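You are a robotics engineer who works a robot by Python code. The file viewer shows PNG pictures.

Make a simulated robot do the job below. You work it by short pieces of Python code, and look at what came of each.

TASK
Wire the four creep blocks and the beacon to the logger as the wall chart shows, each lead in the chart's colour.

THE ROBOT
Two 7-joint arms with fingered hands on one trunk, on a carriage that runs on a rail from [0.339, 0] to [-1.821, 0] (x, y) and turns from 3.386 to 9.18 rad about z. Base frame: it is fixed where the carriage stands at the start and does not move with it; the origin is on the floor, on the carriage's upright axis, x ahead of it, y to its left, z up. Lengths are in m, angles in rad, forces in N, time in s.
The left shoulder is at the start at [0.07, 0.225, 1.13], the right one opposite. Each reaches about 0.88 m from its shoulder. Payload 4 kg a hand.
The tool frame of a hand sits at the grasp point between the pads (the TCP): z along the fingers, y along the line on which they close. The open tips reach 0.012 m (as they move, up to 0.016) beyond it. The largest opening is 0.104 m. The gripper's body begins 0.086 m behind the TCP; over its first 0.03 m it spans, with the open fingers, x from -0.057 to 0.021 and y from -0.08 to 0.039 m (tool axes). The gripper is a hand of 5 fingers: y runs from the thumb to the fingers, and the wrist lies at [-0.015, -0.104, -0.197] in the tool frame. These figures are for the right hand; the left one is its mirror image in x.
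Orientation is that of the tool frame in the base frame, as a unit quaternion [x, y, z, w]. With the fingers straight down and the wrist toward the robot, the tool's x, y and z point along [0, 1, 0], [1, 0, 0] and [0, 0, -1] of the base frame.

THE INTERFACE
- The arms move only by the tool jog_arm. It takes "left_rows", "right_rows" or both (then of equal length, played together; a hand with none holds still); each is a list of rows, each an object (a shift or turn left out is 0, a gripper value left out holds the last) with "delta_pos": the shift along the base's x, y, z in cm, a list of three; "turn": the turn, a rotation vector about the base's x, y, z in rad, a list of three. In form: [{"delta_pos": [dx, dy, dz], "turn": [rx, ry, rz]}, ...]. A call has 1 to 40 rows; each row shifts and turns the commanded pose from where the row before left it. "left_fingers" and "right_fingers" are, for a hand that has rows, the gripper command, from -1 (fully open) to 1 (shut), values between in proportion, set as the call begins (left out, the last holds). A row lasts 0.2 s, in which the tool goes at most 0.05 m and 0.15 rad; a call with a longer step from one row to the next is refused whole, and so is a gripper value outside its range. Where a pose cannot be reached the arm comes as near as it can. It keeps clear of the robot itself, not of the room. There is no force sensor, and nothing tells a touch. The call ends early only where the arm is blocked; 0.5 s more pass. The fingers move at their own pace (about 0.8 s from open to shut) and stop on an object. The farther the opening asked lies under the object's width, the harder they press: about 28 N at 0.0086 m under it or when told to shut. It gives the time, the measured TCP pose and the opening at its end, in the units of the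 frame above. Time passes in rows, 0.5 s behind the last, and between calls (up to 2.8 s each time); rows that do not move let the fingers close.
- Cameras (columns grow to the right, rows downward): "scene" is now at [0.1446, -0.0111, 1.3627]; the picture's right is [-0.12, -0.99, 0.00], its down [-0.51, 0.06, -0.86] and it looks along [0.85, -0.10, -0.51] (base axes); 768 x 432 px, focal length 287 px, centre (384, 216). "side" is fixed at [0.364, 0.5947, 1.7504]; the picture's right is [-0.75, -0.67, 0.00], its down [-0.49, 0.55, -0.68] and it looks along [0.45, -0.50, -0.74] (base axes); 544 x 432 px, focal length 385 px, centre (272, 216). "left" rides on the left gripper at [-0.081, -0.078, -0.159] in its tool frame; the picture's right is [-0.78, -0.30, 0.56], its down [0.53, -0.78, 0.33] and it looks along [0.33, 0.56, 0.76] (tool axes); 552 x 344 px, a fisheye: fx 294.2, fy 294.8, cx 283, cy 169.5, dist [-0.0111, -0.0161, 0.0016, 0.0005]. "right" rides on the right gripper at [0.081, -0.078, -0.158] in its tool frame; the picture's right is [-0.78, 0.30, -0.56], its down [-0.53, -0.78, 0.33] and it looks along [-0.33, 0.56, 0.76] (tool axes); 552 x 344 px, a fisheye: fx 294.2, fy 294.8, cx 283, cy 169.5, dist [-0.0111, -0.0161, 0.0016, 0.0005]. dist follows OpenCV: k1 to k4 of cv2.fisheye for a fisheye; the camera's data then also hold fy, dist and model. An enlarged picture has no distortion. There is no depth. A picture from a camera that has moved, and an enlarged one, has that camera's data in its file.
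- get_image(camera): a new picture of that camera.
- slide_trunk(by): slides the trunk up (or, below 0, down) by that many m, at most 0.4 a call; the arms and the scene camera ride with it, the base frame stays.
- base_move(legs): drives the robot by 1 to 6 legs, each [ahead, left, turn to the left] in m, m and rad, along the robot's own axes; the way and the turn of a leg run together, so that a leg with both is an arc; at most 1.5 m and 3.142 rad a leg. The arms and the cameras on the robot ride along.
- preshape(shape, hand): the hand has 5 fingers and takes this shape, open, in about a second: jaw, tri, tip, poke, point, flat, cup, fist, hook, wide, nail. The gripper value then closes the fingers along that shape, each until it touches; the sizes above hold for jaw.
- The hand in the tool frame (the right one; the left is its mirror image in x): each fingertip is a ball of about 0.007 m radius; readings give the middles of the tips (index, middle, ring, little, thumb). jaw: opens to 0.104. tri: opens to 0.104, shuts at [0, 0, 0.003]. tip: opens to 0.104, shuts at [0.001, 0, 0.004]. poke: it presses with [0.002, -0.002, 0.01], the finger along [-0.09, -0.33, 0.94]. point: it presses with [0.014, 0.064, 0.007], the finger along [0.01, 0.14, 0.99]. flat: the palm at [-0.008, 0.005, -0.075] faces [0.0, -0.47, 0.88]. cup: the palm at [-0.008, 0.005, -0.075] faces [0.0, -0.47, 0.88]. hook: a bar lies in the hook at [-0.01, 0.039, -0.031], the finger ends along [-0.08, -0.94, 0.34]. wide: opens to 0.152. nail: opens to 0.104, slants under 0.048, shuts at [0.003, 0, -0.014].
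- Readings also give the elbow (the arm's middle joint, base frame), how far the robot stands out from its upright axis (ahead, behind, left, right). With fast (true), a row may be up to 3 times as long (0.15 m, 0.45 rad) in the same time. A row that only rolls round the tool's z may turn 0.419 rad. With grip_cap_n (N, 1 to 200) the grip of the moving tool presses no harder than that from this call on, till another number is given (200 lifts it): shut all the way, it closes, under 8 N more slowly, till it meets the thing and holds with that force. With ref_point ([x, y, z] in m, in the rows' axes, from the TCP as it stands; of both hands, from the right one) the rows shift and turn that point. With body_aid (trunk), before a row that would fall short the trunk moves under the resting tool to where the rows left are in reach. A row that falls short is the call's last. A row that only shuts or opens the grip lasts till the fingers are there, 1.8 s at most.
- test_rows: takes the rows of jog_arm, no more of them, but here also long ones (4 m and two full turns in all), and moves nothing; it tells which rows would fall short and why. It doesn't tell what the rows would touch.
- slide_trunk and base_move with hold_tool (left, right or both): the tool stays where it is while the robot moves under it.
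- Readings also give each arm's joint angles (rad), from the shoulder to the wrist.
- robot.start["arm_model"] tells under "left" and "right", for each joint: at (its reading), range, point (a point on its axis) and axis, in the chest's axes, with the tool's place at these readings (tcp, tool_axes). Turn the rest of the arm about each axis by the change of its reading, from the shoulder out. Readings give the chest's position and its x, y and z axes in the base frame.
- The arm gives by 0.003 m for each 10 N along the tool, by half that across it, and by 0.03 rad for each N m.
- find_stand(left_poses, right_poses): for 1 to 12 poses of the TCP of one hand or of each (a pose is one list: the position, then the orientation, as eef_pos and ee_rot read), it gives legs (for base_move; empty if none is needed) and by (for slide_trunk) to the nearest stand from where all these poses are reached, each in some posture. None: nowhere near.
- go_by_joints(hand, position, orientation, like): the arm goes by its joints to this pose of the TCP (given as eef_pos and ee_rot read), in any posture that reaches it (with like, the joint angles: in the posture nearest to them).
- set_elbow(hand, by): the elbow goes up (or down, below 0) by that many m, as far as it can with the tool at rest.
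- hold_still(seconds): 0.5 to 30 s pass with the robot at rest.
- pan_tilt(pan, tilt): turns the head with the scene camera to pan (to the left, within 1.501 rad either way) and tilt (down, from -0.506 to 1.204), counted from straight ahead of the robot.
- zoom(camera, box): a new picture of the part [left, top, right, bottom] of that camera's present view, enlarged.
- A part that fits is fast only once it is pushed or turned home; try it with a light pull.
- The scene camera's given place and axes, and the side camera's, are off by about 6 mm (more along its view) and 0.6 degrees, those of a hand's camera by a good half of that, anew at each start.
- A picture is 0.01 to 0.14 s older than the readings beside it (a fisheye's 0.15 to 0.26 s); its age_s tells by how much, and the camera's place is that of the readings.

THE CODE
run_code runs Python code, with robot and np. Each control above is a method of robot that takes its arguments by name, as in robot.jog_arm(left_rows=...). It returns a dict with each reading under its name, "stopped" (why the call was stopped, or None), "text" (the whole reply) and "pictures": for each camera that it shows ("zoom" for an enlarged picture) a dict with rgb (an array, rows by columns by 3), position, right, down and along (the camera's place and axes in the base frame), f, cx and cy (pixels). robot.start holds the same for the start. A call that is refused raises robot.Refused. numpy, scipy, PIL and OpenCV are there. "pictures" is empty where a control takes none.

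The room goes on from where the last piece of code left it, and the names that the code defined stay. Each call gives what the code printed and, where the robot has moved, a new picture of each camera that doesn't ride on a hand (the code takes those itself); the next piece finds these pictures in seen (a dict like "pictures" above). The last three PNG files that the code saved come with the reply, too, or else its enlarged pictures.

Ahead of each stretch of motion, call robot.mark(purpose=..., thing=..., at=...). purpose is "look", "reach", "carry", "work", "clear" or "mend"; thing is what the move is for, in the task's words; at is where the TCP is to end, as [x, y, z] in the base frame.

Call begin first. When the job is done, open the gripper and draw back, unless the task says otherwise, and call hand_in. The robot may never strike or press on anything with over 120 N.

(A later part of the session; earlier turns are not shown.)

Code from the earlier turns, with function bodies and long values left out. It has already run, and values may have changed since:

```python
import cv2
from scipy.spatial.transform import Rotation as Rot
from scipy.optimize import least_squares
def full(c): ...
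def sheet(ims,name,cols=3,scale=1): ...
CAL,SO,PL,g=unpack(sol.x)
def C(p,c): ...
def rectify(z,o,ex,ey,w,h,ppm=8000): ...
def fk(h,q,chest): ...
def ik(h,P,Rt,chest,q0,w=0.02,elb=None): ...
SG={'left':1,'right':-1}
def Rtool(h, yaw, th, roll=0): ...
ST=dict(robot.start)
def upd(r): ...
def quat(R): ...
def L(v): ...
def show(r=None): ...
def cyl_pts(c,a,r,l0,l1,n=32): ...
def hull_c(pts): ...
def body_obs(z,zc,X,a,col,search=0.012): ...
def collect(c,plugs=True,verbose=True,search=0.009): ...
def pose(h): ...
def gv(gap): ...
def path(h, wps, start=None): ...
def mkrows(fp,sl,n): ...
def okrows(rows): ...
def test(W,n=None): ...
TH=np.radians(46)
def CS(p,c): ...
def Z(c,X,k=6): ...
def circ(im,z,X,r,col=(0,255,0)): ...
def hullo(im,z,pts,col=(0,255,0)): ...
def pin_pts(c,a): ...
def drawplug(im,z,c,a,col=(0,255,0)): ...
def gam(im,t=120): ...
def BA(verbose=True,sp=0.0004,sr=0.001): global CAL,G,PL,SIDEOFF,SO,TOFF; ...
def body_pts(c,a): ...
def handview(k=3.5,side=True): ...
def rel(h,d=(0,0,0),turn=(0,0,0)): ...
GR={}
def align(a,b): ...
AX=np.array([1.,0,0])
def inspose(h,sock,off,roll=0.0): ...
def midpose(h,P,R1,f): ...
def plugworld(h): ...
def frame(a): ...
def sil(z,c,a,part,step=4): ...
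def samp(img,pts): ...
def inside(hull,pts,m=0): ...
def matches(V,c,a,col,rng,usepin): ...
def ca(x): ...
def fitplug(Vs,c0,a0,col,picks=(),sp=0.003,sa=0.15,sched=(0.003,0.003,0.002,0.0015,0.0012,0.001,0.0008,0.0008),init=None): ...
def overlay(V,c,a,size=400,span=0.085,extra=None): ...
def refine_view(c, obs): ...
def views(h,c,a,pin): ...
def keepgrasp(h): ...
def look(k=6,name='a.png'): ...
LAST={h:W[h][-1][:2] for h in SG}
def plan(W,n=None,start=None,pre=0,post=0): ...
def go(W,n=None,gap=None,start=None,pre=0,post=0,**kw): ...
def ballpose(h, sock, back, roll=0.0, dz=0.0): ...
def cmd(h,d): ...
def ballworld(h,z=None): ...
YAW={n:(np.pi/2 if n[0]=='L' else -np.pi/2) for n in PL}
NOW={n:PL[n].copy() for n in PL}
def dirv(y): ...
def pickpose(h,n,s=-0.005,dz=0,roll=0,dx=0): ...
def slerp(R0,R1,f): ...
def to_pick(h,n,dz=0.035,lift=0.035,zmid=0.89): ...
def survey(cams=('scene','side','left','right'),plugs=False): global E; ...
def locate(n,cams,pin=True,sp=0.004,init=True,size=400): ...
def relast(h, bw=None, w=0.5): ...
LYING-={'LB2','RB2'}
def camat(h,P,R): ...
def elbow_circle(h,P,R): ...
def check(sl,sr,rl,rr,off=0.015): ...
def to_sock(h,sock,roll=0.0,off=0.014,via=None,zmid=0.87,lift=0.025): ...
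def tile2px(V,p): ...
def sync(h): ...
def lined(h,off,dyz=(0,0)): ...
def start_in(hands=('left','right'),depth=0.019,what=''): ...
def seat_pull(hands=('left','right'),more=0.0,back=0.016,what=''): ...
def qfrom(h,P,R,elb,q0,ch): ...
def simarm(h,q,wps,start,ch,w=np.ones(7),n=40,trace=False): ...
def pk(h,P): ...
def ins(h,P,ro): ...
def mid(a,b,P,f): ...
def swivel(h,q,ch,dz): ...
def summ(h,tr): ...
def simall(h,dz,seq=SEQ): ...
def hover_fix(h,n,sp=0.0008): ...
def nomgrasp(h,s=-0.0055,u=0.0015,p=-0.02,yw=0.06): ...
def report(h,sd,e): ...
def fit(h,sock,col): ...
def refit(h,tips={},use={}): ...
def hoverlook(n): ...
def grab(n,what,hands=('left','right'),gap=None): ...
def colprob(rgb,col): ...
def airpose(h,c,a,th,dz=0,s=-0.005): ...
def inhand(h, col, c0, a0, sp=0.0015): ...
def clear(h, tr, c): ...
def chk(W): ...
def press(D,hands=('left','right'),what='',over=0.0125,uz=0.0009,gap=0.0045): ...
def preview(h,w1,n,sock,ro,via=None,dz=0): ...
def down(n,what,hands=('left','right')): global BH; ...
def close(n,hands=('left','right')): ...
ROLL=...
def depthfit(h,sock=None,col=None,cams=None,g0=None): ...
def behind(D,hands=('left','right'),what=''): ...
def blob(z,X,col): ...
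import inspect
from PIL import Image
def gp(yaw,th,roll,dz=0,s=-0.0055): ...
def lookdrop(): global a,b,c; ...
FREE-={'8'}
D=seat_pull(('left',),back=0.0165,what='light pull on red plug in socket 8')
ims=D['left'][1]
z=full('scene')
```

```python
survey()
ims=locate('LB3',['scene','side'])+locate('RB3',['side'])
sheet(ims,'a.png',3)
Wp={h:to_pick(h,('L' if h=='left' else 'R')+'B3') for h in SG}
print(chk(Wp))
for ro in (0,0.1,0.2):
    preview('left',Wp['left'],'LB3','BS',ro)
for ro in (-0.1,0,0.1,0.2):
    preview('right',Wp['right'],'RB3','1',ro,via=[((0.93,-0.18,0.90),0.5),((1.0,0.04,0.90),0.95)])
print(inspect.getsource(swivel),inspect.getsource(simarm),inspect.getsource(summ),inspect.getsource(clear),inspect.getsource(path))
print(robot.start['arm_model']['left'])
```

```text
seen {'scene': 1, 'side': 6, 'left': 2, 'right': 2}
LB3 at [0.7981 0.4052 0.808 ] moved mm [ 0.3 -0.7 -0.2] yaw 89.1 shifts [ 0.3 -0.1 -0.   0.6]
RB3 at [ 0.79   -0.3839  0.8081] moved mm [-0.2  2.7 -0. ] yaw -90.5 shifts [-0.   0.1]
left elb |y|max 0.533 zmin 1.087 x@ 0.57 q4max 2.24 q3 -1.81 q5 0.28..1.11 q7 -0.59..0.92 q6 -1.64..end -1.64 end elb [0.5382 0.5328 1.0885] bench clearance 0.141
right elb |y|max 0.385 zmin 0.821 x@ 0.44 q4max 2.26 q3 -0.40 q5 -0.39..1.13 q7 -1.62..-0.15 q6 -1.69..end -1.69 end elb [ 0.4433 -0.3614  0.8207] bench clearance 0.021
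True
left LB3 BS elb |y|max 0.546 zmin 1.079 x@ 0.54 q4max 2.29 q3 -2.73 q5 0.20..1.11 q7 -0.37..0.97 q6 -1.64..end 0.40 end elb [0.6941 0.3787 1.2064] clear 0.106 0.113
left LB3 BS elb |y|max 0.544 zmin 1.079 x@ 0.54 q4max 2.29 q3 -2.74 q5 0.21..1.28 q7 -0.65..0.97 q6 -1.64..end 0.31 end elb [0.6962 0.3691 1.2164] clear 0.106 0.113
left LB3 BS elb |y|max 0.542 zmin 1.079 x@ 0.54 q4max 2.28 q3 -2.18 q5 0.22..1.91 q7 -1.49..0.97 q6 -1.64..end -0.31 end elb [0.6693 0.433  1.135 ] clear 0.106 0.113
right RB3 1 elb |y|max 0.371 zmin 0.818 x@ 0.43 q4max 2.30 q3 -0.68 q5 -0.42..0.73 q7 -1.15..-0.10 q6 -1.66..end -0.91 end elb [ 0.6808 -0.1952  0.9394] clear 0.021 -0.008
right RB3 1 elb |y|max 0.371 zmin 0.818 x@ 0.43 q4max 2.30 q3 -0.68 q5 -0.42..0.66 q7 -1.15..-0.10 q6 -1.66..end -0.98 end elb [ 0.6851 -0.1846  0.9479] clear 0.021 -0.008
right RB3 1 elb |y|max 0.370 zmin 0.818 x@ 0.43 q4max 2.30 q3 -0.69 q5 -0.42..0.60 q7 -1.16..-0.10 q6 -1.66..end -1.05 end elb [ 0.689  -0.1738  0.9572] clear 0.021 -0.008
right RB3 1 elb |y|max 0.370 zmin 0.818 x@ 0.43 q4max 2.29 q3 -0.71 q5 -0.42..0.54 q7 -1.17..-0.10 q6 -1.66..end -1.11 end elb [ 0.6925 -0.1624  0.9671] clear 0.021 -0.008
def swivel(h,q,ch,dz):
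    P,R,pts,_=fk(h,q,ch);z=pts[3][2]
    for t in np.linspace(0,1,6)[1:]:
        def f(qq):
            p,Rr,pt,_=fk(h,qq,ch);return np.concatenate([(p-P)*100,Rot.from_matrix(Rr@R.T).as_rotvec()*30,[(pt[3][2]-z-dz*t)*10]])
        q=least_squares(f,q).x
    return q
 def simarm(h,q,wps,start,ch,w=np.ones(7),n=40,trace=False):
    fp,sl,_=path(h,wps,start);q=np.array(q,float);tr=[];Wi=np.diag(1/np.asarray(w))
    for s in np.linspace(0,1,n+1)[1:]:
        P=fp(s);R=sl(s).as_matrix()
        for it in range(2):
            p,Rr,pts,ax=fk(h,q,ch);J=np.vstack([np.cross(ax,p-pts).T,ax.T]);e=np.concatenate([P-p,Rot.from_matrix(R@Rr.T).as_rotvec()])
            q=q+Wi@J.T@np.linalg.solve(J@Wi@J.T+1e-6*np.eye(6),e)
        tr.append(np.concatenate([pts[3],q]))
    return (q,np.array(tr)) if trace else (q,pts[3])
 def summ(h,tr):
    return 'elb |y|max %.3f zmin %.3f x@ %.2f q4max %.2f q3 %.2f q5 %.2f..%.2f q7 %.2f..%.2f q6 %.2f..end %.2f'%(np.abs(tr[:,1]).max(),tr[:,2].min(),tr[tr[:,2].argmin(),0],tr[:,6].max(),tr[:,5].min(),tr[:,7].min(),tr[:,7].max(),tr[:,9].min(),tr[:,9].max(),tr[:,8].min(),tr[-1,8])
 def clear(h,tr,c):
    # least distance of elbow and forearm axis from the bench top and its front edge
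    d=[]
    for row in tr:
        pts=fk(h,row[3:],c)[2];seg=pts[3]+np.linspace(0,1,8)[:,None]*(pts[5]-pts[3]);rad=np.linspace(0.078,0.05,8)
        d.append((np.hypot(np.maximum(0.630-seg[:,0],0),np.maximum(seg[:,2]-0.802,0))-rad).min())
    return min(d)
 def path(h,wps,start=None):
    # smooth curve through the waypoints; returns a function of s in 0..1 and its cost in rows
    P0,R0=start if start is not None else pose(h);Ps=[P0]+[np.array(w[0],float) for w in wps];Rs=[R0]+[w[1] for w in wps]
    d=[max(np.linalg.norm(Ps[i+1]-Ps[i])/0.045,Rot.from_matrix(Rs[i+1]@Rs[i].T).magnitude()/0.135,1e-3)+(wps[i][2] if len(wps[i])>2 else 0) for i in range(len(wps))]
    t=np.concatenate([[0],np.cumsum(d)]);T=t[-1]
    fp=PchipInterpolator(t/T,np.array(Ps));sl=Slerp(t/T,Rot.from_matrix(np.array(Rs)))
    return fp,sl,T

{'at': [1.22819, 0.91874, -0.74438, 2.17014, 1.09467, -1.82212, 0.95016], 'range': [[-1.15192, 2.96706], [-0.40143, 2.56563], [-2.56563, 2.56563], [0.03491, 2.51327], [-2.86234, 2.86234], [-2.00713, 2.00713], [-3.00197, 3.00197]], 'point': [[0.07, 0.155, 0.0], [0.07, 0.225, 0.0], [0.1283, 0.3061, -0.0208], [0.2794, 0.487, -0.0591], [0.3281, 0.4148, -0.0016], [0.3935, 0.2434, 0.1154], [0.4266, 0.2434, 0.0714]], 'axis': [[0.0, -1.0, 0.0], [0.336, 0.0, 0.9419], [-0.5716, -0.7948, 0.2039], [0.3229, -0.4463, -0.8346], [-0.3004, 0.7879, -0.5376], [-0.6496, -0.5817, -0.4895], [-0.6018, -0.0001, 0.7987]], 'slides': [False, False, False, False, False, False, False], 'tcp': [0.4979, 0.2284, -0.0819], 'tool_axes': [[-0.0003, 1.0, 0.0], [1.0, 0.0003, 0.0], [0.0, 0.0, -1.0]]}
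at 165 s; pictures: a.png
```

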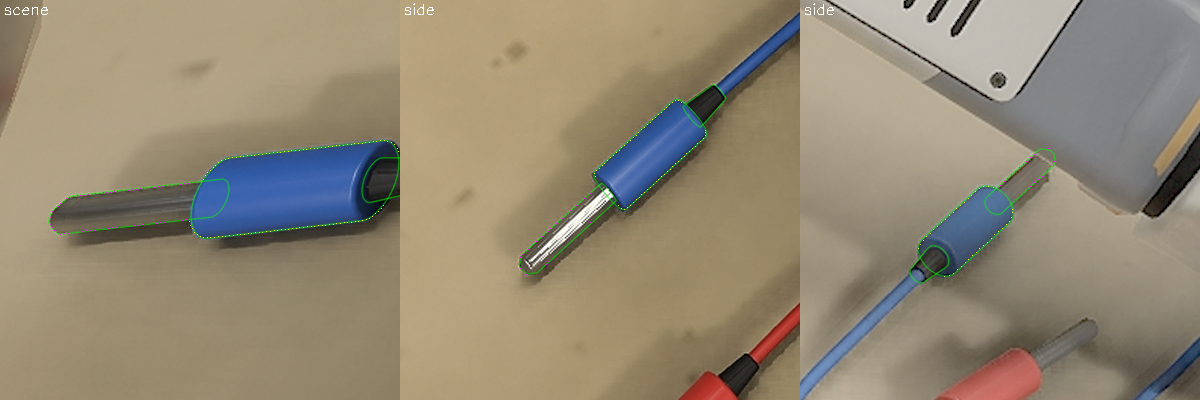

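```python
LIM={h:np.array(robot.start['arm_model'][h]['range']) for h in SG}
def ikz(h,q0,P,R,ch,ez):
    def f(qq):
        p,Rr,pt,_=fk(h,qq,ch);return np.concatenate([(p-P)*100,Rot.from_matrix(Rr@R.T).as_rotvec()*30,[(pt[3][2]-ez)*10]])
    s=least_squares(f,q0);return s.x,s.cost
def margin(h,q): return np.minimum(q-LIM[h][:,0],LIM[h][:,1]-q)
ch0=np.array(ST['chest position'])
QP={}
for h in SG:
    q,_=simarm(h,ST[h+'_joint angles'],Wp[h],LAST[h],ch0);QP[h]=q
for n in ['RB3','RR3','RB4','RR4','LB3','LR3','LB4','LR4']:
    h='left' if n[0]=='L' else 'right'
    for dx,dz in [(0,0),(0,0.1),(0,0.18),(-0.12,0),(-0.2,0)]:
        ch=ch0+[dx,0,dz];P,R=pickpose(h,n);out=[];q=QP[h]
        for ez in (np.arange(0.80,1.2,0.03)+dz):
            qq,cst=ikz(h,q,P,R,ch,ez)
            if cst>1e-4: continue
            q=qq;el=fk(h,q,ch)[2][3];tr=np.array([np.concatenate([el,q])])
            ok=margin(h,q).min()>0.06 and (h=='left' or el[1]>-0.51) and clear(h,tr,ch)>0.02
            if ok: out.append(round(ez,2))
        print(n,dx,dz,(out[0],out[-1]) if out else None,'q4 %.2f'%q[3])
```

```text
RB3 0 0 (np.float64(0.8), np.float64(1.16)) q4 2.20
RB3 0 0.1 (np.float64(0.9), np.float64(1.2)) q4 1.98
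RB3 0 0.18 (np.float64(0.98), np.float64(1.22)) q4 1.75
RB3 -0.12 0 (np.float64(0.83), np.float64(1.16)) q4 1.80
RB3 -0.2 0 (np.float64(0.86), np.float64(1.16)) q4 1.47
RR3 0 0 (np.float64(0.8), np.float64(1.16)) q4 2.32
RR3 0 0.1 (np.float64(0.9), np.float64(1.17)) q4 2.09
RR3 0 0.18 (np.float64(0.98), np.float64(1.19)) q4 1.85
RR3 -0.12 0 (np.float64(0.8), np.float64(1.19)) q4 1.95
RR3 -0.2 0 (np.float64(0.83), np.float64(1.16)) q4 1.65
RB4 0 0 (np.float64(0.8), np.float64(0.95)) q4 2.36
RB4 0 0.1 (np.float64(0.9), np.float64(1.02)) q4 2.12
RB4 0 0.18 (np.float64(0.98), np.float64(0.98)) q4 1.88
RB4 -0.12 0 (np.float64(0.8), np.float64(0.95)) q4 2.03
RB4 -0.2 0 (np.float64(0.83), np.float64(1.16)) q4 1.75
RR4 0 0 None q4 2.53
RR4 0 0.1 (np.float64(0.93), np.float64(1.14)) q4 2.26
RR4 0 0.18 (np.float64(1.01), np.float64(1.16)) q4 2.01
RR4 -0.12 0 (np.float64(0.8), np.float64(1.16)) q4 2.21
RR4 -0.2 0 (np.float64(0.8), np.float64(1.16)) q4 1.96
LB3 0 0 (np.float64(0.8), np.float64(1.16)) q4 2.18
LB3 0 0.1 (np.float64(0.9), np.float64(1.2)) q4 1.96
LB3 0 0.18 (np.float64(0.98), np.float64(1.22)) q4 1.73
LB3 -0.12 0 (np.float64(0.83), np.float64(1.16)) q4 1.78
LB3 -0.2 0 (np.float64(0.86), np.float64(1.16)) q4 1.44
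LR3 0 0 (np.float64(0.8), np.float64(1.13)) q4 2.33
LR3 0 0.1 (np.float64(0.9), np.float64(1.17)) q4 2.10
LR3 0 0.18 (np.float64(0.98), np.float64(1.22)) q4 1.86
LR3 -0.12 0 (np.float64(0.8), np.float64(1.16)) q4 1.98
LR3 -0.2 0 (np.float64(0.83), np.float64(1.16)) q4 1.69
LB4 0 0 (np.float64(0.8), np.float64(1.16)) q4 2.24
LB4 0 0.1 (np.float64(0.9), np.float64(1.17)) q4 2.02
LB4 0 0.18 (np.float64(0.98), np.float64(1.19)) q4 1.78
LB4 -0.12 0 (np.float64(0.83), np.float64(1.19)) q4 1.85
LB4 -0.2 0 (np.float64(0.86), np.float64(1.16)) q4 1.54
LR4 0 0 None q4 2.47
LR4 0 0.1 (np.float64(0.93), np.float64(1.17)) q4 2.22
LR4 0 0.18 (np.float64(1.01), np.float64(1.19)) q4 1.97
LR4 -0.12 0 (np.float64(0.8), np.float64(1.16)) q4 2.15
LR4 -0.2 0 (np.float64(0.83), np.float64(1.16)) q4 1.89
at 165 s; pictures: none, as the robot has not moved
```

```python
def simseq(h,dzT,plan_,dx=0,verbose=True):
    keep=dict(LAST);g0=GR[h];GR[h]=nomgrasp(h,yw=0.03);ch=np.array(ST['chest position'])+[dx,0,dzT];q=np.array(ST[h+'_joint angles'])
    LAST[h]=(LAST[h][0]+[dx,0,dzT],LAST[h][1]);first=dzT>0;res=[]
    try:
        for n,sock,ro,via,sw in plan_:
            N=('L' if h=='left' else 'R')+n
            w1=to_pick(h,N)
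            if first: w1=w1[1:];w1[0][0][2]=0.90;first=False
            w1=w1+[pickpose(h,N)];q,t=simarm(h,q,w1,LAST[h],ch,trace=True,n=24)
            if sw: q=swivel(h,q,ch,sw)
            LAST[h]=w1[-1][:2];w2=to_sock(h,sock,ro,via=via)+[ballpose(h,sock,0.035,ro)];q,t2=simarm(h,q,w2,LAST[h],ch,trace=True,n=24);LAST[h]=w2[-1][:2]
            T=np.vstack([t,t2]);mg=np.array([margin(h,r[3:]) for r in T]).min(0)
            r=dict(y1=np.abs(t[:,1]).max(),y2=np.abs(t2[:,1]).max(),mg=mg.min(),j=int(mg.argmin())+1,cl=min(clear(h,t,ch),clear(h,t2,ch)),q6=q[5],q4=q[3],ez=t2[-1,2],pz=t[-1,2]);res.append(r)
            if verbose: print(' ',h,n,sock,'roll',ro,'sw',sw,' '.join('%s %.3f'%(k,v) if k!='j' else 'j%d'%v for k,v in r.items()))
    finally:
        LAST.update(keep);GR[h]=g0
    return res
vR1=[((0.93,-0.18,0.90),0.5),((1.0,0.04,0.90),0.95)]
vR2=[((0.88,-0.2,0.90),0.5),((1.0,0.02,0.91),0.95)]
vL4=[((0.9,0.22,0.90),0.5),((1.0,0.0,0.91),0.95)]
vL3=[((0.9,0.18,0.90),0.5),((1.0,0.04,0.91),0.95)]
for dzT in (0.06,0.1,0.14):
    print('trunk',dzT)
    simseq('right',dzT,[('B3','1',0,vR1,0),('R3','DL',0,None,0),('B4','CS',0,None,0),('R4','2',0,vR2,0)])
    simseq('left',dzT,[('B3','BS',0.2,None,-0.1),('R3','4',0.2,vL4,0),('B4','3',0.2,vL3,0),('R4','AL',0.2,None,0)])
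```

```text
trunk 0.06
  right B3 1 roll 0 sw 0 y1 0.384 y2 0.329 mg 0.291 j4 cl 0.037 q6 -0.867 q4 1.086 ez 0.986 pz 0.860
  right R3 DL roll 0 sw 0 y1 0.351 y2 0.512 mg 0.146 j4 cl 0.033 q6 -0.908 q4 1.001 ez 1.014 pz 0.871
  right B4 CS roll 0 sw 0 y1 0.550 y2 0.554 mg 0.174 j4 cl 0.108 q6 -0.653 q4 1.180 ez 1.031 pz 1.022
  right R4 2 roll 0 sw 0 y1 0.532 y2 0.519 mg -0.002 j4 cl 0.116 q6 -0.651 q4 1.198 ez 1.045 pz 1.003
  left B3 BS roll 0.2 sw -0.1 y1 0.529 y2 0.521 mg 0.312 j4 cl 0.106 q6 -0.606 q4 1.273 ez 1.058 pz 1.100
  left R3 4 roll 0.2 sw 0 y1 0.555 y2 0.551 mg 0.195 j4 cl 0.106 q6 -0.804 q4 1.201 ez 1.064 pz 1.082
  left B4 3 roll 0.2 sw 0 y1 0.474 y2 0.473 mg 0.109 j6 cl 0.106 q6 -0.733 q4 1.286 ez 1.085 pz 0.987
  left R4 AL roll 0.2 sw 0 y1 0.558 y2 0.563 mg -0.012 j4 cl 0.115 q6 -0.740 q4 0.910 ez 1.094 pz 1.099
trunk 0.1
  right B3 1 roll 0 sw 0 y1 0.382 y2 0.299 mg 0.298 j2 cl 0.071 q6 -0.781 q4 1.015 ez 1.015 pz 0.894
  right R3 DL roll 0 sw 0 y1 0.322 y2 0.511 mg 0.220 j4 cl 0.067 q6 -0.849 q4 0.891 ez 1.051 pz 0.904
  right B4 CS roll 0 sw 0 y1 0.543 y2 0.545 mg 0.263 j4 cl 0.108 q6 -0.531 q4 1.085 ez 1.080 pz 1.046
  right R4 2 roll 0 sw 0 y1 0.532 y2 0.521 mg 0.098 j4 cl 0.120 q6 -0.438 q4 1.132 ez 1.112 pz 1.048
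  left B3 BS roll 0.2 sw -0.1 y1 0.522 y2 0.511 mg 0.395 j4 cl 0.106 q6 -0.484 q4 1.190 ez 1.097 pz 1.116
  left R3 4 roll 0.2 sw 0 y1 0.549 y2 0.544 mg 0.280 j4 cl 0.106 q6 -0.695 q4 1.143 ez 1.099 pz 1.100
  left B4 3 roll 0.2 sw 0 y1 0.471 y2 0.469 mg 0.183 j6 cl 0.106 q6 -0.607 q4 1.231 ez 1.125 pz 1.017
  left R4 AL roll 0.2 sw 0 y1 0.553 y2 0.560 mg -58.625 j1 cl 0.115 q6 27.691 q4 -26.939 ez 1.176 pz 1.120
trunk 0.14
  right B3 1 roll 0 sw 0 y1 0.378 y2 0.270 mg 0.281 j2 cl 0.094 q6 -0.686 q4 0.920 ez 1.048 pz 0.931
  right R3 DL roll 0 sw 0 y1 0.289 y2 0.509 mg 0.293 j2 cl 0.102 q6 -0.809 q4 0.742 ez 1.089 pz 0.939
  right B4 CS roll 0 sw 0 y1 0.533 y2 0.535 mg -0.046 j3 cl 0.108 q6 0.543 q4 0.963 ez 1.227 pz 1.069
  right R4 2 roll 0 sw 0 y1 0.514 y2 0.472 mg -0.048 j3 cl 0.120 q6 -0.489 q4 1.045 ez 1.097 pz 1.022
  left B3 BS roll 0.2 sw -0.1 y1 0.513 y2 0.498 mg 0.489 j4 cl 0.106 q6 -0.357 q4 1.085 ez 1.138 pz 1.131
  left R3 4 roll 0.2 sw 0 y1 0.541 y2 0.536 mg 0.377 j4 cl 0.106 q6 -0.562 q4 1.065 ez 1.141 pz 1.121
  left B4 3 roll 0.2 sw 0 y1 0.467 y2 0.463 mg 0.251 j6 cl 0.106 q6 -0.445 q4 1.156 ez 1.175 pz 1.051
  left R4 AL roll 0.2 sw 0 y1 0.546 y2 0.555 mg 0.160 j4 cl 0.115 q6 0.679 q4 0.642 ez 1.197 pz 1.142
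at 165 s; pictures: none, as the robot has not moved
```

```python
for dzT in (0.09,):
    print('trunk',dzT)
    for sw in (0,-0.04):
        simseq('right',dzT,[('B3','CS',0,None,sw),('R3','2',0,vR2,0),('B4','1',0,vR1,0),('R4','DL',0,None,0)]);print()
    simseq('right',dzT,[('B3','1',0,vR1,0),('R3','2',0,vR2,0),('B4','CS',0,None,0),('R4','DL',0,None,0)]);print()
    simseq('right',dzT,[('B3','1',0,vR1,0),('R3','DL',0,None,-0.04),('B4','CS',0,None,0),('R4','2',0,vR2,0)]);print()
    simseq('left',dzT,[('B3','3',0.2,vL3,-0.12),('R3','AL',0.2,None,0),('B4','BS',0.2,None,0),('R4','4',0.2,vL4,0)]);print()
    simseq('left',dzT,[('B3','BS',0.2,None,-0.14),('R3','AL',0.2,None,0),('B4','3',0.2,vL3,0),('R4','4',0.2,vL4,0)]);print()
    simseq('left',dzT,[('B3','BS',0.2,None,-0.16),('R3','4',0.2,vL4,0),('B4','3',0.2,vL3,0),('R4','AL',0.2,None,0)]);print()
```

```text
trunk 0.09
  right B3 CS roll 0 sw 0 y1 0.382 y2 0.449 mg 0.353 j4 cl 0.081 q6 -0.821 q4 1.111 ez 1.005 pz 0.885
  right R3 2 roll 0 sw 0 y1 0.440 y2 0.372 mg 0.249 j4 cl 0.079 q6 -0.770 q4 1.150 ez 1.013 pz 0.900
  right B4 1 roll 0 sw 0 y1 0.482 y2 0.470 mg 0.117 j4 cl 0.079 q6 -0.697 q4 1.035 ez 1.033 pz 0.978
  right R4 DL roll 0 sw 0 y1 0.486 y2 0.545 mg -0.002 j4 cl 0.078 q6 -0.715 q4 0.921 ez 1.082 pz 0.985

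  right B3 CS roll 0 sw -0.04 y1 0.382 y2 0.417 mg 0.353 j4 cl 0.081 q6 -0.907 q4 1.111 ez 0.989 pz 0.885
  right R3 2 roll 0 sw 0 y1 0.409 y2 0.326 mg 0.249 j4 cl 0.066 q6 -0.837 q4 1.150 ez 0.998 pz 0.888
  right B4 1 roll 0 sw 0 y1 0.409 y2 0.398 mg 0.117 j4 cl 0.065 q6 -0.759 q4 1.035 ez 1.017 pz 0.930
  right R4 DL roll 0 sw 0 y1 0.428 y2 0.538 mg -0.002 j4 cl 0.063 q6 -0.764 q4 0.921 ez 1.067 pz 0.951

  right B3 1 roll 0 sw 0 y1 0.382 y2 0.307 mg 0.302 j2 cl 0.062 q6 -0.803 q4 1.035 ez 1.007 pz 0.885
  right R3 2 roll 0 sw 0 y1 0.330 y2 0.359 mg 0.201 j4 cl 0.059 q6 -0.789 q4 1.150 ez 1.009 pz 0.895
  right B4 CS roll 0 sw 0 y1 0.461 y2 0.523 mg 0.117 j4 cl 0.074 q6 -0.647 q4 1.111 ez 1.045 pz 0.962
  right R4 DL roll 0 sw 0 y1 0.515 y2 0.549 mg 0.072 j4 cl 0.120 q6 -0.693 q4 0.921 ez 1.090 pz 1.002

  right B3 1 roll 0 sw 0 y1 0.382 y2 0.307 mg 0.302 j2 cl 0.062 q6 -0.803 q4 1.035 ez 1.007 pz 0.885
  right R3 DL roll 0 sw -0.04 y1 0.330 y2 0.482 mg 0.201 j4 cl 0.059 q6 -0.954 q4 0.921 ez 1.022 pz 0.895
  right B4 CS roll 0 sw 0 y1 0.498 y2 0.515 mg 0.240 j4 cl 0.108 q6 -0.685 q4 1.111 ez 1.035 pz 0.942
  right R4 2 roll 0 sw 0 y1 0.499 y2 0.483 mg 0.072 j4 cl 0.109 q6 -0.657 q4 1.150 ez 1.044 pz 0.985

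  left B3 3 roll 0.2 sw -0.12 y1 0.524 y2 0.485 mg 0.369 j4 cl 0.106 q6 -0.819 q4 1.246 ez 1.055 pz 1.112
  left R3 AL roll 0.2 sw 0 y1 0.547 y2 0.556 mg 0.174 j4 cl 0.106 q6 -0.790 q4 0.830 ez 1.091 pz 1.071
  left B4 BS roll 0.2 sw 0 y1 0.528 y2 0.499 mg 0.168 j6 cl 0.106 q6 -0.330 q4 1.212 ez 1.137 pz 1.003
  left R4 4 roll 0.2 sw 0 y1 0.553 y2 0.549 mg 0.131 j4 cl 0.115 q6 -0.555 q4 1.160 ez 1.146 pz 1.120

  left B3 BS roll 0.2 sw -0.14 y1 0.524 y2 0.495 mg 0.373 j4 cl 0.106 q6 -0.619 q4 1.212 ez 1.059 pz 1.112
  left R3 AL roll 0.2 sw 0 y1 0.544 y2 0.555 mg 0.257 j4 cl 0.106 q6 -0.799 q4 0.830 ez 1.088 pz 1.065
  left B4 3 roll 0.2 sw 0 y1 0.527 y2 0.465 mg 0.172 j6 cl 0.106 q6 -0.681 q4 1.246 ez 1.101 pz 0.997
  left R4 4 roll 0.2 sw 0 y1 0.554 y2 0.548 mg 0.049 j4 cl 0.115 q6 -0.647 q4 1.160 ez 1.116 pz 1.109

  left B3 BS roll 0.2 sw -0.16 y1 0.524 y2 0.485 mg 0.373 j4 cl 0.106 q6 -0.665 q4 1.212 ez 1.047 pz 1.112
  left R3 4 roll 0.2 sw 0 y1 0.536 y2 0.528 mg 0.257 j4 cl 0.106 q6 -0.834 q4 1.160 ez 1.053 pz 1.044
  left B4 3 roll 0.2 sw 0 y1 0.446 y2 0.446 mg 0.217 j6 cl 0.100 q6 -0.781 q4 1.246 ez 1.068 pz 0.963
  left R4 AL roll 0.2 sw 0 y1 0.552 y2 0.560 mg 0.049 j4 cl 0.115 q6 -0.759 q4 0.830 ez 1.100 pz 1.089
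at 165 s; pictures: none, as the robot has not moved
```

```python
robot.mark(purpose='clear',thing='red lead C LOAD - 8',at=L(LAST['left'][0]+[-0.012,0,0.112]))
go({h:[cmd(h,(-0.012,0,0.015))] for h in SG},n=2,gap=0.022,start=dict(LAST),pre=1)
z0=np.array(ST['chest position']);P0={h:pose(h)[0] for h in SG}
r=upd(robot.slide_trunk(by=0.097));print(r['stopped'],ST['chest position'],ST['t'])
for h in SG:
    print(h,pose(h)[0]-P0[h]);LAST[h]=(LAST[h][0]+[0,0,0.097],LAST[h][1]);relast(h,None,0.3)
def to_pick2(h,n,dz=0.035):
    P,R=LAST[h];e=pickpose(h,n,dz=dz);m=(P+e[0])/2;m[2]=0.915
    return [(m,slerp(R,e[1],0.5)),e]
Wp={h:to_pick2(h,('L' if h=='left' else 'R')+'B3') for h in SG}
print(chk(Wp))
for dz in (-0.1,-0.15): preview('left',Wp['left'],'LB3','BS',0.15,dz=dz)
preview('right',Wp['right'],'RB3','1',0,via=vR1)
show()
```

```text
left err mm [-0.4 -0.5  0. ] mrad [1. 1. 5.] gap 0.0215 elb [0.738, 0.2895, 1.1035] tips [0.0002, 0.0177, 0.0033] [0.0006, -0.0195, 0.0035]
right err mm [-2.8 -0.5 -1.1] mrad [-1.  2. -3.] gap 0.0185 elb [0.6103, -0.3732, 0.9075] tips [0.0002, 0.0173, 0.005] [-0.0003, -0.019, 0.0033]
t 167.1 out [0.72, 2.373, 0.369, 0.445] chest [0.3304, -0.0008, 1.1301]
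None [0.3317, -0.0007, 1.2253] 168.9
left [ 0.0004 -0.001   0.0963]
right [ 0.002  -0.0008  0.0957]
left elb |y|max 0.518 zmin 1.130 x@ 0.57 q4max 2.09 q3 -1.82 q5 0.08..0.97 q7 -0.42..1.02 q6 -1.56..end -1.56 end elb [0.5467 0.518  1.1319] bench clearance 0.141
right elb |y|max 0.392 zmin 0.890 x@ 0.39 q4max 2.11 q3 -0.39 q5 -0.57..1.09 q7 -1.52..-0.19 q6 -1.30..end -1.30 end elb [ 0.3855 -0.2816  0.8898] bench clearance 0.102
True
left LB3 BS elb |y|max 0.516 zmin 1.020 x@ 0.47 q4max 2.11 q3 -1.42 q5 -0.19..1.63 q7 -1.65..0.63 q6 -1.53..end -0.46 end elb [0.6448 0.4241 1.0951] clear 0.106 0.113
left LB3 BS elb |y|max 0.495 zmin 0.969 x@ 0.43 q4max 2.11 q3 -1.10 q5 -0.31..1.46 q7 -1.66..0.39 q6 -1.48..end -0.60 end elb [0.631  0.414  1.0597] clear 0.106 0.107
right RB3 1 elb |y|max 0.307 zmin 0.889 x@ 0.38 q4max 2.13 q3 -0.71 q5 -0.60..0.65 q7 -1.26..-0.13 q6 -1.28..end -0.79 end elb [ 0.6626 -0.1805  1.0111] clear 0.082 0.067
left tcp [ 1.0358 -0.0424  0.9528] gap 0.0215 q [ 1.52   0.262 -1.822  1.309  1.059 -0.557 -0.515] elb [0.738  0.2889 1.2011]
right tcp [ 1.0347 -0.1897  0.9526] gap 0.0185 q [ 0.693  0.463 -0.4    1.442  1.124 -1.075 -1.58 ] elb [ 0.6094 -0.3732  1.0025]
t 168.9 out [0.721, 2.373, 0.369, 0.444] chest [0.3317, -0.0007, 1.2253]
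at 169 s; pictures: scene, side
```

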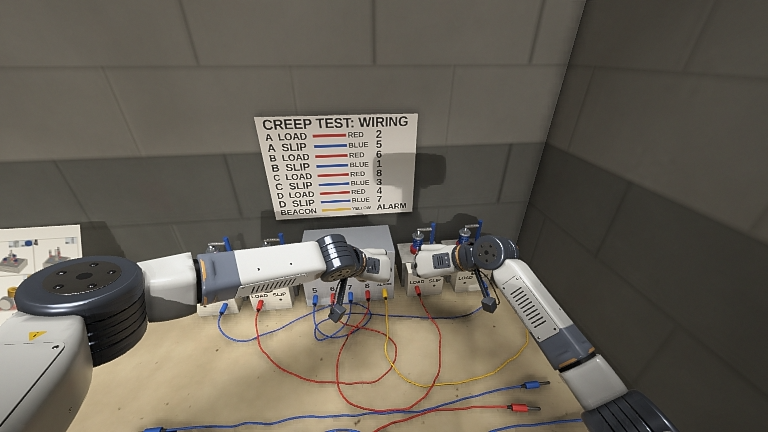

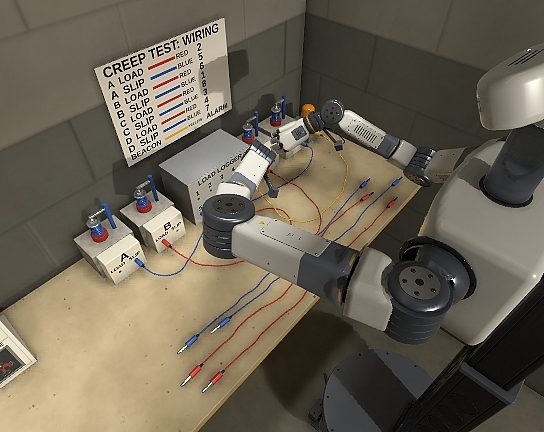

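```python
survey()
ims=locate('RB3',['scene','side'])
Wp={h:to_pick2(h,('L' if h=='left' else 'R')+'B3') for h in SG}
robot.mark(purpose='reach',thing='blue lead for B SLIP - 1',at=L(Wp['left'][-1][0]))
go(Wp,n=15,start=dict(LAST))
for dz in (-0.12,-0.16): 
    ch=np.array(ST['chest position'])
    preview('left',[],'LB3','BS',0.15,dz=dz)
show()
```

```text
seen {'scene': 4, 'side': 5, 'left': 5, 'right': 6}
RB3 at [ 0.7902 -0.3845  0.808 ] moved mm [ 0.2 -0.6 -0. ] yaw -90.2 shifts [ 0.2 -0.2 -0.1  0.5]
left err mm [ 0.9 -0.8  2. ] mrad [ 1. -2.  1.] gap 0.0215 elb [0.5455, 0.5161, 1.1363] tips [0.0002, 0.0177, 0.0033] [0.0006, -0.0195, 0.0035]
right err mm [-1.2  0.7 -1.4] mrad [ 1.  7. -2.] gap 0.0185 elb [0.3826, -0.2998, 0.895] tips [0.0002, 0.0173, 0.005] [-0.0003, -0.019, 0.0033]
t 172.3 out [0.509, 2.373, 0.59, 0.389] chest [0.3315, -0.0009, 1.2277]
left LB3 BS elb |y|max 0.507 zmin 0.999 x@ 0.45 q4max 2.11 q3 -1.28 q5 -0.25..1.56 q7 -1.66..0.53 q6 -1.51..end -0.52 end elb [0.6385 0.4198 1.081 ] clear 0.106 0.113
left LB3 BS elb |y|max 0.489 zmin 0.959 x@ 0.42 q4max 2.11 q3 -1.05 q5 -0.35..1.43 q7 -1.67..0.33 q6 -1.45..end -0.62 end elb [0.6285 0.4102 1.0551] clear 0.106 0.104
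left tcp [0.7989 0.3969 0.8474] gap 0.0215 q [ 1.012  1.103 -1.71   2.063  0.084 -1.56   1.026] elb [0.5455 0.5161 1.1363]
right tcp [ 0.789  -0.3763  0.8441] gap 0.0185 q [-0.099  0.225 -0.094  2.077 -0.55  -1.333 -0.141] elb [ 0.3826 -0.2998  0.895 ]
t 172.3 out [0.509, 2.373, 0.59, 0.389] chest [0.3315, -0.0009, 1.2277]
at 172 s; pictures: scene, side, 4426_zoom.png, 4429_zoom.png, 4432_zoom.png
```

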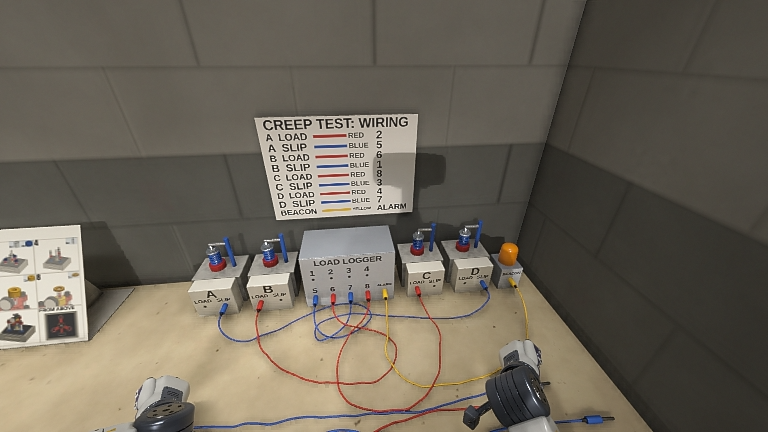

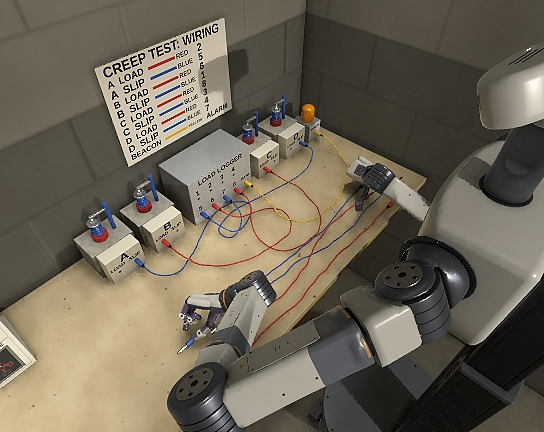

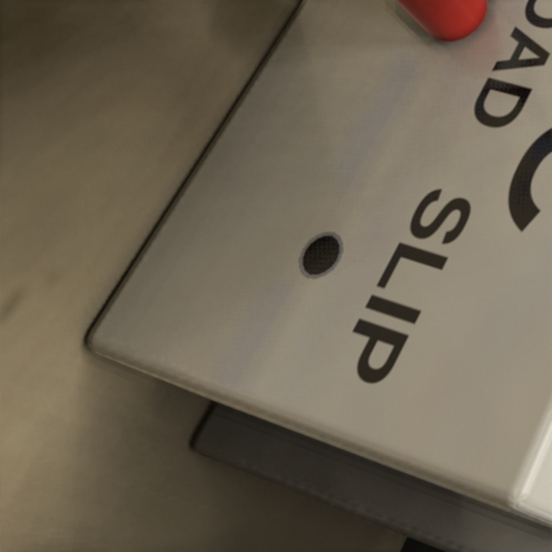

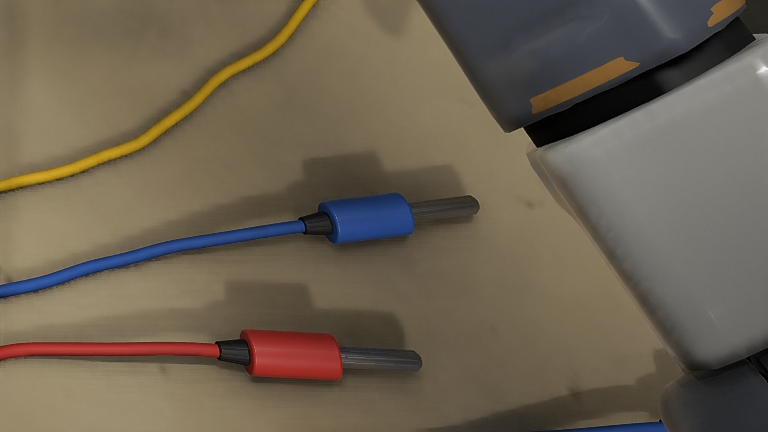

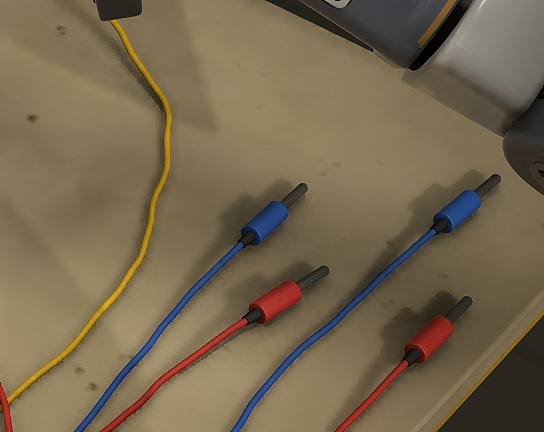

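```python
robot.mark(purpose='reach',thing='blue lead for B SLIP - 1',at=L(pickpose('left','LB3')[0]))
r=upd(robot.set_elbow(hand='left',by=-0.17));print(r['stopped']);show()
survey()
ok=down('B3','blue lead for B SLIP - 1');print(ok)
```

```text
None
left tcp [0.7992 0.3973 0.8473] gap 0.0215 q [ 0.     0.702 -0.377  2.063 -0.297 -1.477  0.276] elb [0.4245 0.4377 0.9625]
right tcp [ 0.7889 -0.3764  0.8445] gap 0.0185 q [-0.099  0.225 -0.094  2.079 -0.55  -1.335 -0.143] elb [ 0.3826 -0.2998  0.895 ]
t 174.4 out [0.508, 2.373, 0.518, 0.389] chest [0.3312, -0.0014, 1.2278]
seen {'scene': 8, 'side': 8, 'left': 1, 'right': 1}
LB3 moved [-0.2 -0.3  0.1] yaw 89.1 shift [ 1.  -0.1] tips-cmd [ 1.  -0.5  2.1] n 78
RB3 moved [ 0.  -0.2  0.1] yaw -90.0 shift [-0.7  0.1] tips-cmd [-1.4 -1.7 -0.2] n 79
left err mm [-0.4  0.2  2.1] mrad [ 4. -4.  1.] gap 0.0218 elb [0.4161, 0.4273, 0.9557] tips [0.0002, 0.0177, 0.0033] [0.001, -0.0177, 0.0024]
right err mm [0.6 0.3 3.4] mrad [-4. -8. -1.] gap 0.0193 elb [0.3765, -0.2973, 0.8954] tips [0.0001, 0.0187, 0.0049] [-0.001, -0.0198, 0.0028]
t 175.6 out [0.508, 2.373, 0.51, 0.389] chest [0.3308, -0.0007, 1.2262]
left tips from plug middle [-5.5  0.8  1.1] n 44
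right tips from plug middle [-5.2 -0.6  0.9] n 44
True
at 176 s; pictures: scene, side, a.png
```

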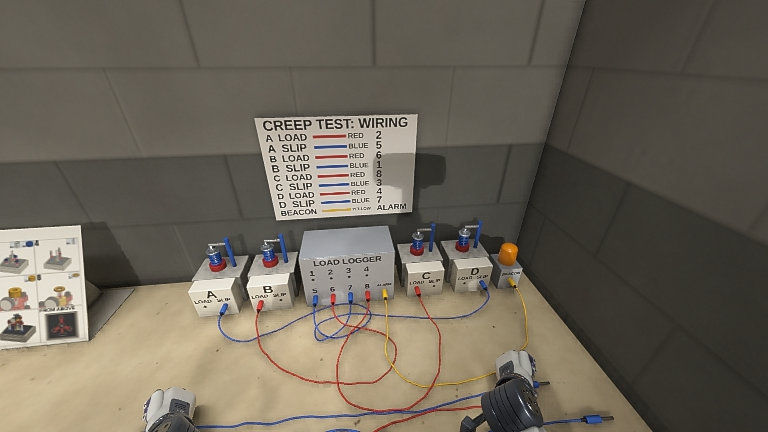

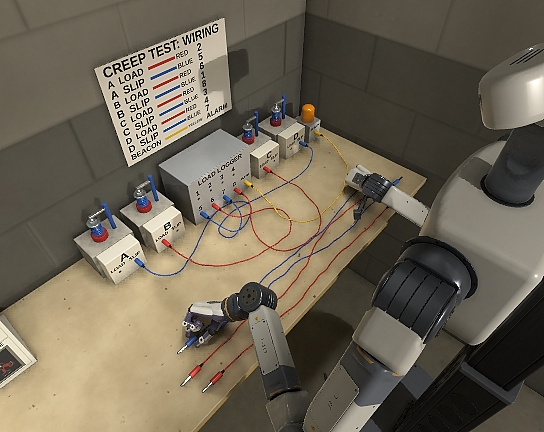

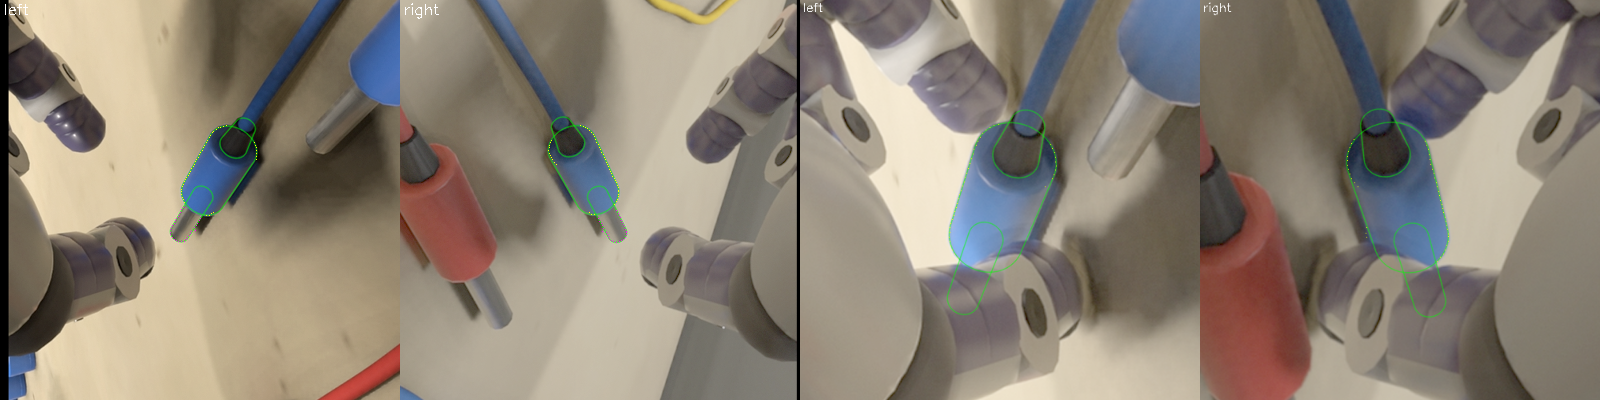

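```python
def close(n,hands=('left','right'),cap=11):
    go({h:[LAST[h]] for h in hands},n=1,gap=0.0,start=dict(LAST),grip_cap_n=cap);good=True;ims=[]
    for h in hands:
        N=('L' if h=='left' else 'R')+n;LYING.discard(N);GR[h]=nomgrasp(h,yw=0.03)
        b,im=inhand(h,n[0],NOW[N],dirv(YAW[N]));ims.append(im);good&=b[2]<2.6e-3
    sheet(ims,'a.png',2)
    return good
print(close('B3'))
def seenfrom(h,PR,X):
    b=full(h);P,R=pose(h);Rc=np.stack([b['right'],b['down'],b['along']]);T=R.T@(b['position']-P);Rt=Rc@R
    p=Rt@(PR[1].T@(X-PR[0])-T);r=np.hypot(p[0],p[1]);th=np.arctan2(r,p[2]);return np.array([283+294*th*p[0]/r,169.5+294*th*p[1]/r]).round(),b['rgb'].copy()
out=[]
for h,sock,cands in [('right','BS',[(1.015,0.05,0.905),(1.015,0.05,0.87),(1.0,0.03,0.89),(1.024,0.109,0.907)]),('left','1',[(1.03,0.27,0.91),(1.0,0.27,0.91),(1.0,0.27,0.89),(1.045,0.207,0.842)])]:
    im=None
    for i,p in enumerate(cands):
        uv,rgb=seenfrom(h,(np.array(p),Rtool(h,0,TH,0)),SO[sock]-AX*0.02)
        if im is None: im=gam(rgb)
        print(h,p,uv);cv2.putText(im,str(i),tuple(uv.astype(int)),0,0.6,(0,255,0),2);cv2.circle(im,tuple(uv.astype(int)),3,(255,0,0),-1)
    out.append(im)
sheet(out,'b.png',2,1.3)
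```

```text
left err mm [ 1.3 -1.   1.8] mrad [ 4. -8.  2.] gap 0.006 elb [0.4161, 0.4273, 0.9557] tips [0.0004, 0.0152, 0.0044] [-0.0002, -0.0116, 0.003]
right err mm [0.1 0.  2.8] mrad [ -4. -10.   3.] gap 0.0041 elb [0.3765, -0.2973, 0.8954] tips [0.0005, 0.015, 0.0061] [-0.0003, -0.012, 0.0045]
t 176.3 out [0.505, 2.373, 0.51, 0.388] chest [0.3312, -0.0008, 1.2261]
left tips from plug middle [-4.4  0.4  0.8] n 41
right tips from plug middle [-5.6 -0.6  1.1] n 42
True
right (1.015, 0.05, 0.905) [274. 117.]
right (1.015, 0.05, 0.87) [303. 120.]
right (1.0, 0.03, 0.89) [293. 116.]
right (1.024, 0.109, 0.907) [253. 148.]
left (1.03, 0.27, 0.91) [242. 109.]
left (1.0, 0.27, 0.91) [241. 128.]
left (1.0, 0.27, 0.89) [224. 130.]
left (1.045, 0.207, 0.842) [182. 151.]
at 176 s; pictures: scene, side, a.png, b.png
```

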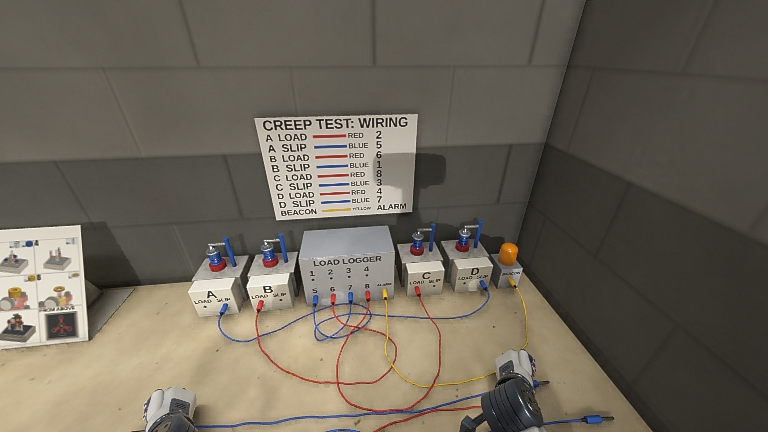

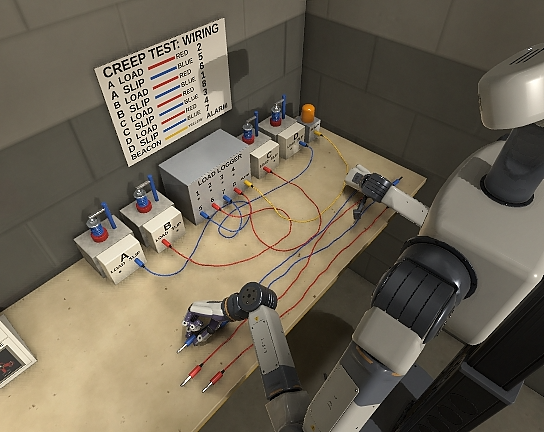

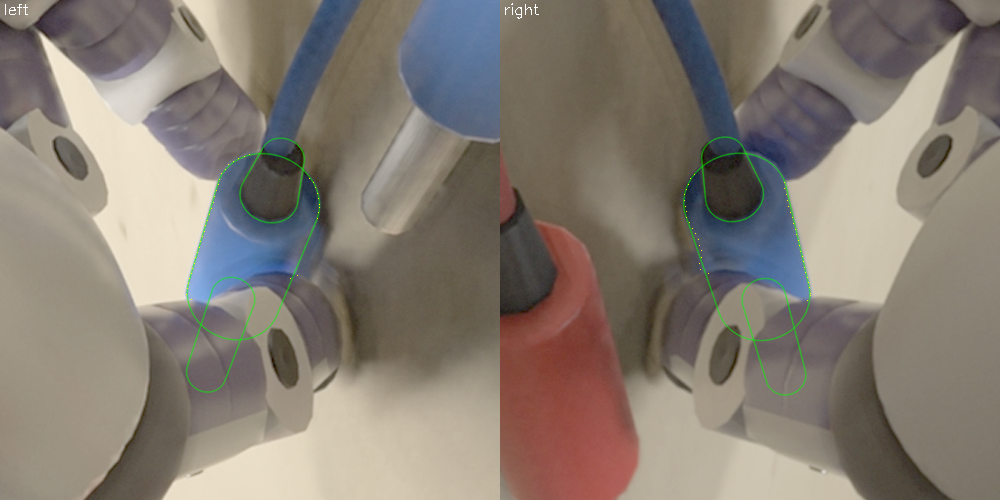

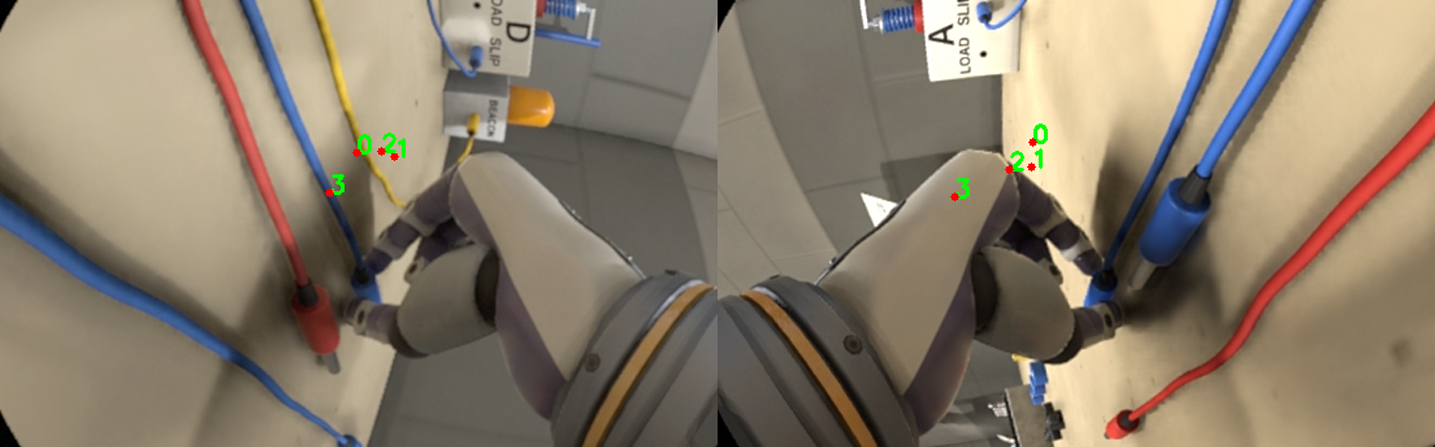

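```python
ROLL={'left':0.1,'right':0.0}
e=inspose('right','1',0.018,0.0);wait=(e[0]+[0,-0.058,-0.004],e[1])
wr=to_sock('right','1',0.0,via=[((0.91,-0.22,0.895),0.5)]);wr[-1]=wait
W={'left':to_sock('left','BS',ROLL['left']),'right':wr}
print(W['left'][1][0],chk(W))
if chk(W):
    robot.mark(purpose='carry',thing='blue lead to B SLIP and logger socket 1',at=L(W['left'][-1][0]))
    go(W,n=19,start=dict(LAST),pre=1)
    survey()
    ims=fit('left','BS','B')
    b,im=inhand('right','B',*plugworld('right'))
    sheet(ims+[cv2.resize(im,(390,390))],'a.png',3,1.25)
```

```text
left elb |y|max 0.489 zmin 0.955 x@ 0.41 q4max 2.11 q3 -1.05 q5 -0.35..1.49 q7 -1.67..0.32 q6 -1.44..end -0.62 end elb [0.6097 0.4315 1.0543] bench clearance 0.101
right elb |y|max 0.342 zmin 0.894 x@ 0.38 q4max 2.14 q3 -0.72 q5 -0.58..0.73 q7 -1.24..-0.08 q6 -1.29..end -0.88 end elb [ 0.6442 -0.2464  0.9884] bench clearance 0.076
[0.9107 0.3005 0.87  ] True
left elb |y|max 0.489 zmin 0.955 x@ 0.41 q4max 2.11 q3 -1.05 q5 -0.35..1.49 q7 -1.67..0.32 q6 -1.44..end -0.62 end elb [0.6097 0.4315 1.0543] bench clearance 0.101
right elb |y|max 0.342 zmin 0.894 x@ 0.38 q4max 2.14 q3 -0.72 q5 -0.58..0.73 q7 -1.24..-0.08 q6 -1.29..end -0.88 end elb [ 0.6442 -0.2464  0.9884] bench clearance 0.076
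left err mm [ 0.1 -1.7 -1. ] mrad [-5. -3. -7.] gap 0.0074 elb [0.6115, 0.4316, 1.0514] tips [-0.0011, 0.0121, 0.0045] [-0.0002, -0.0106, 0.0029]
right err mm [ 0.2 -0.4  0. ] mrad [ 4. -3. -2.] gap 0.0046 elb [0.6483, -0.2587, 0.9982] tips [0.0, 0.0117, 0.0048] [0.0008, -0.0116, 0.0025]
t 180.9 out [0.706, 2.373, 0.513, 0.33] chest [0.332, 0.0002, 1.2266]
seen {'scene': 3, 'side': 6, 'left': 1, 'right': 3}
left BS tip-socket mm [-14.3  -2.6  -3.3] sd [0.5 0.6 0.4] yaw,pitch deg [-0.8 -1.4] shifts [ 0.1 -0.1  0.2  0.1  0.   0.   0.   0. ] q6 -0.613
right tips from plug middle [-3.5  0.8  2. ] n 32
at 181 s; pictures: scene, side, a.png
```

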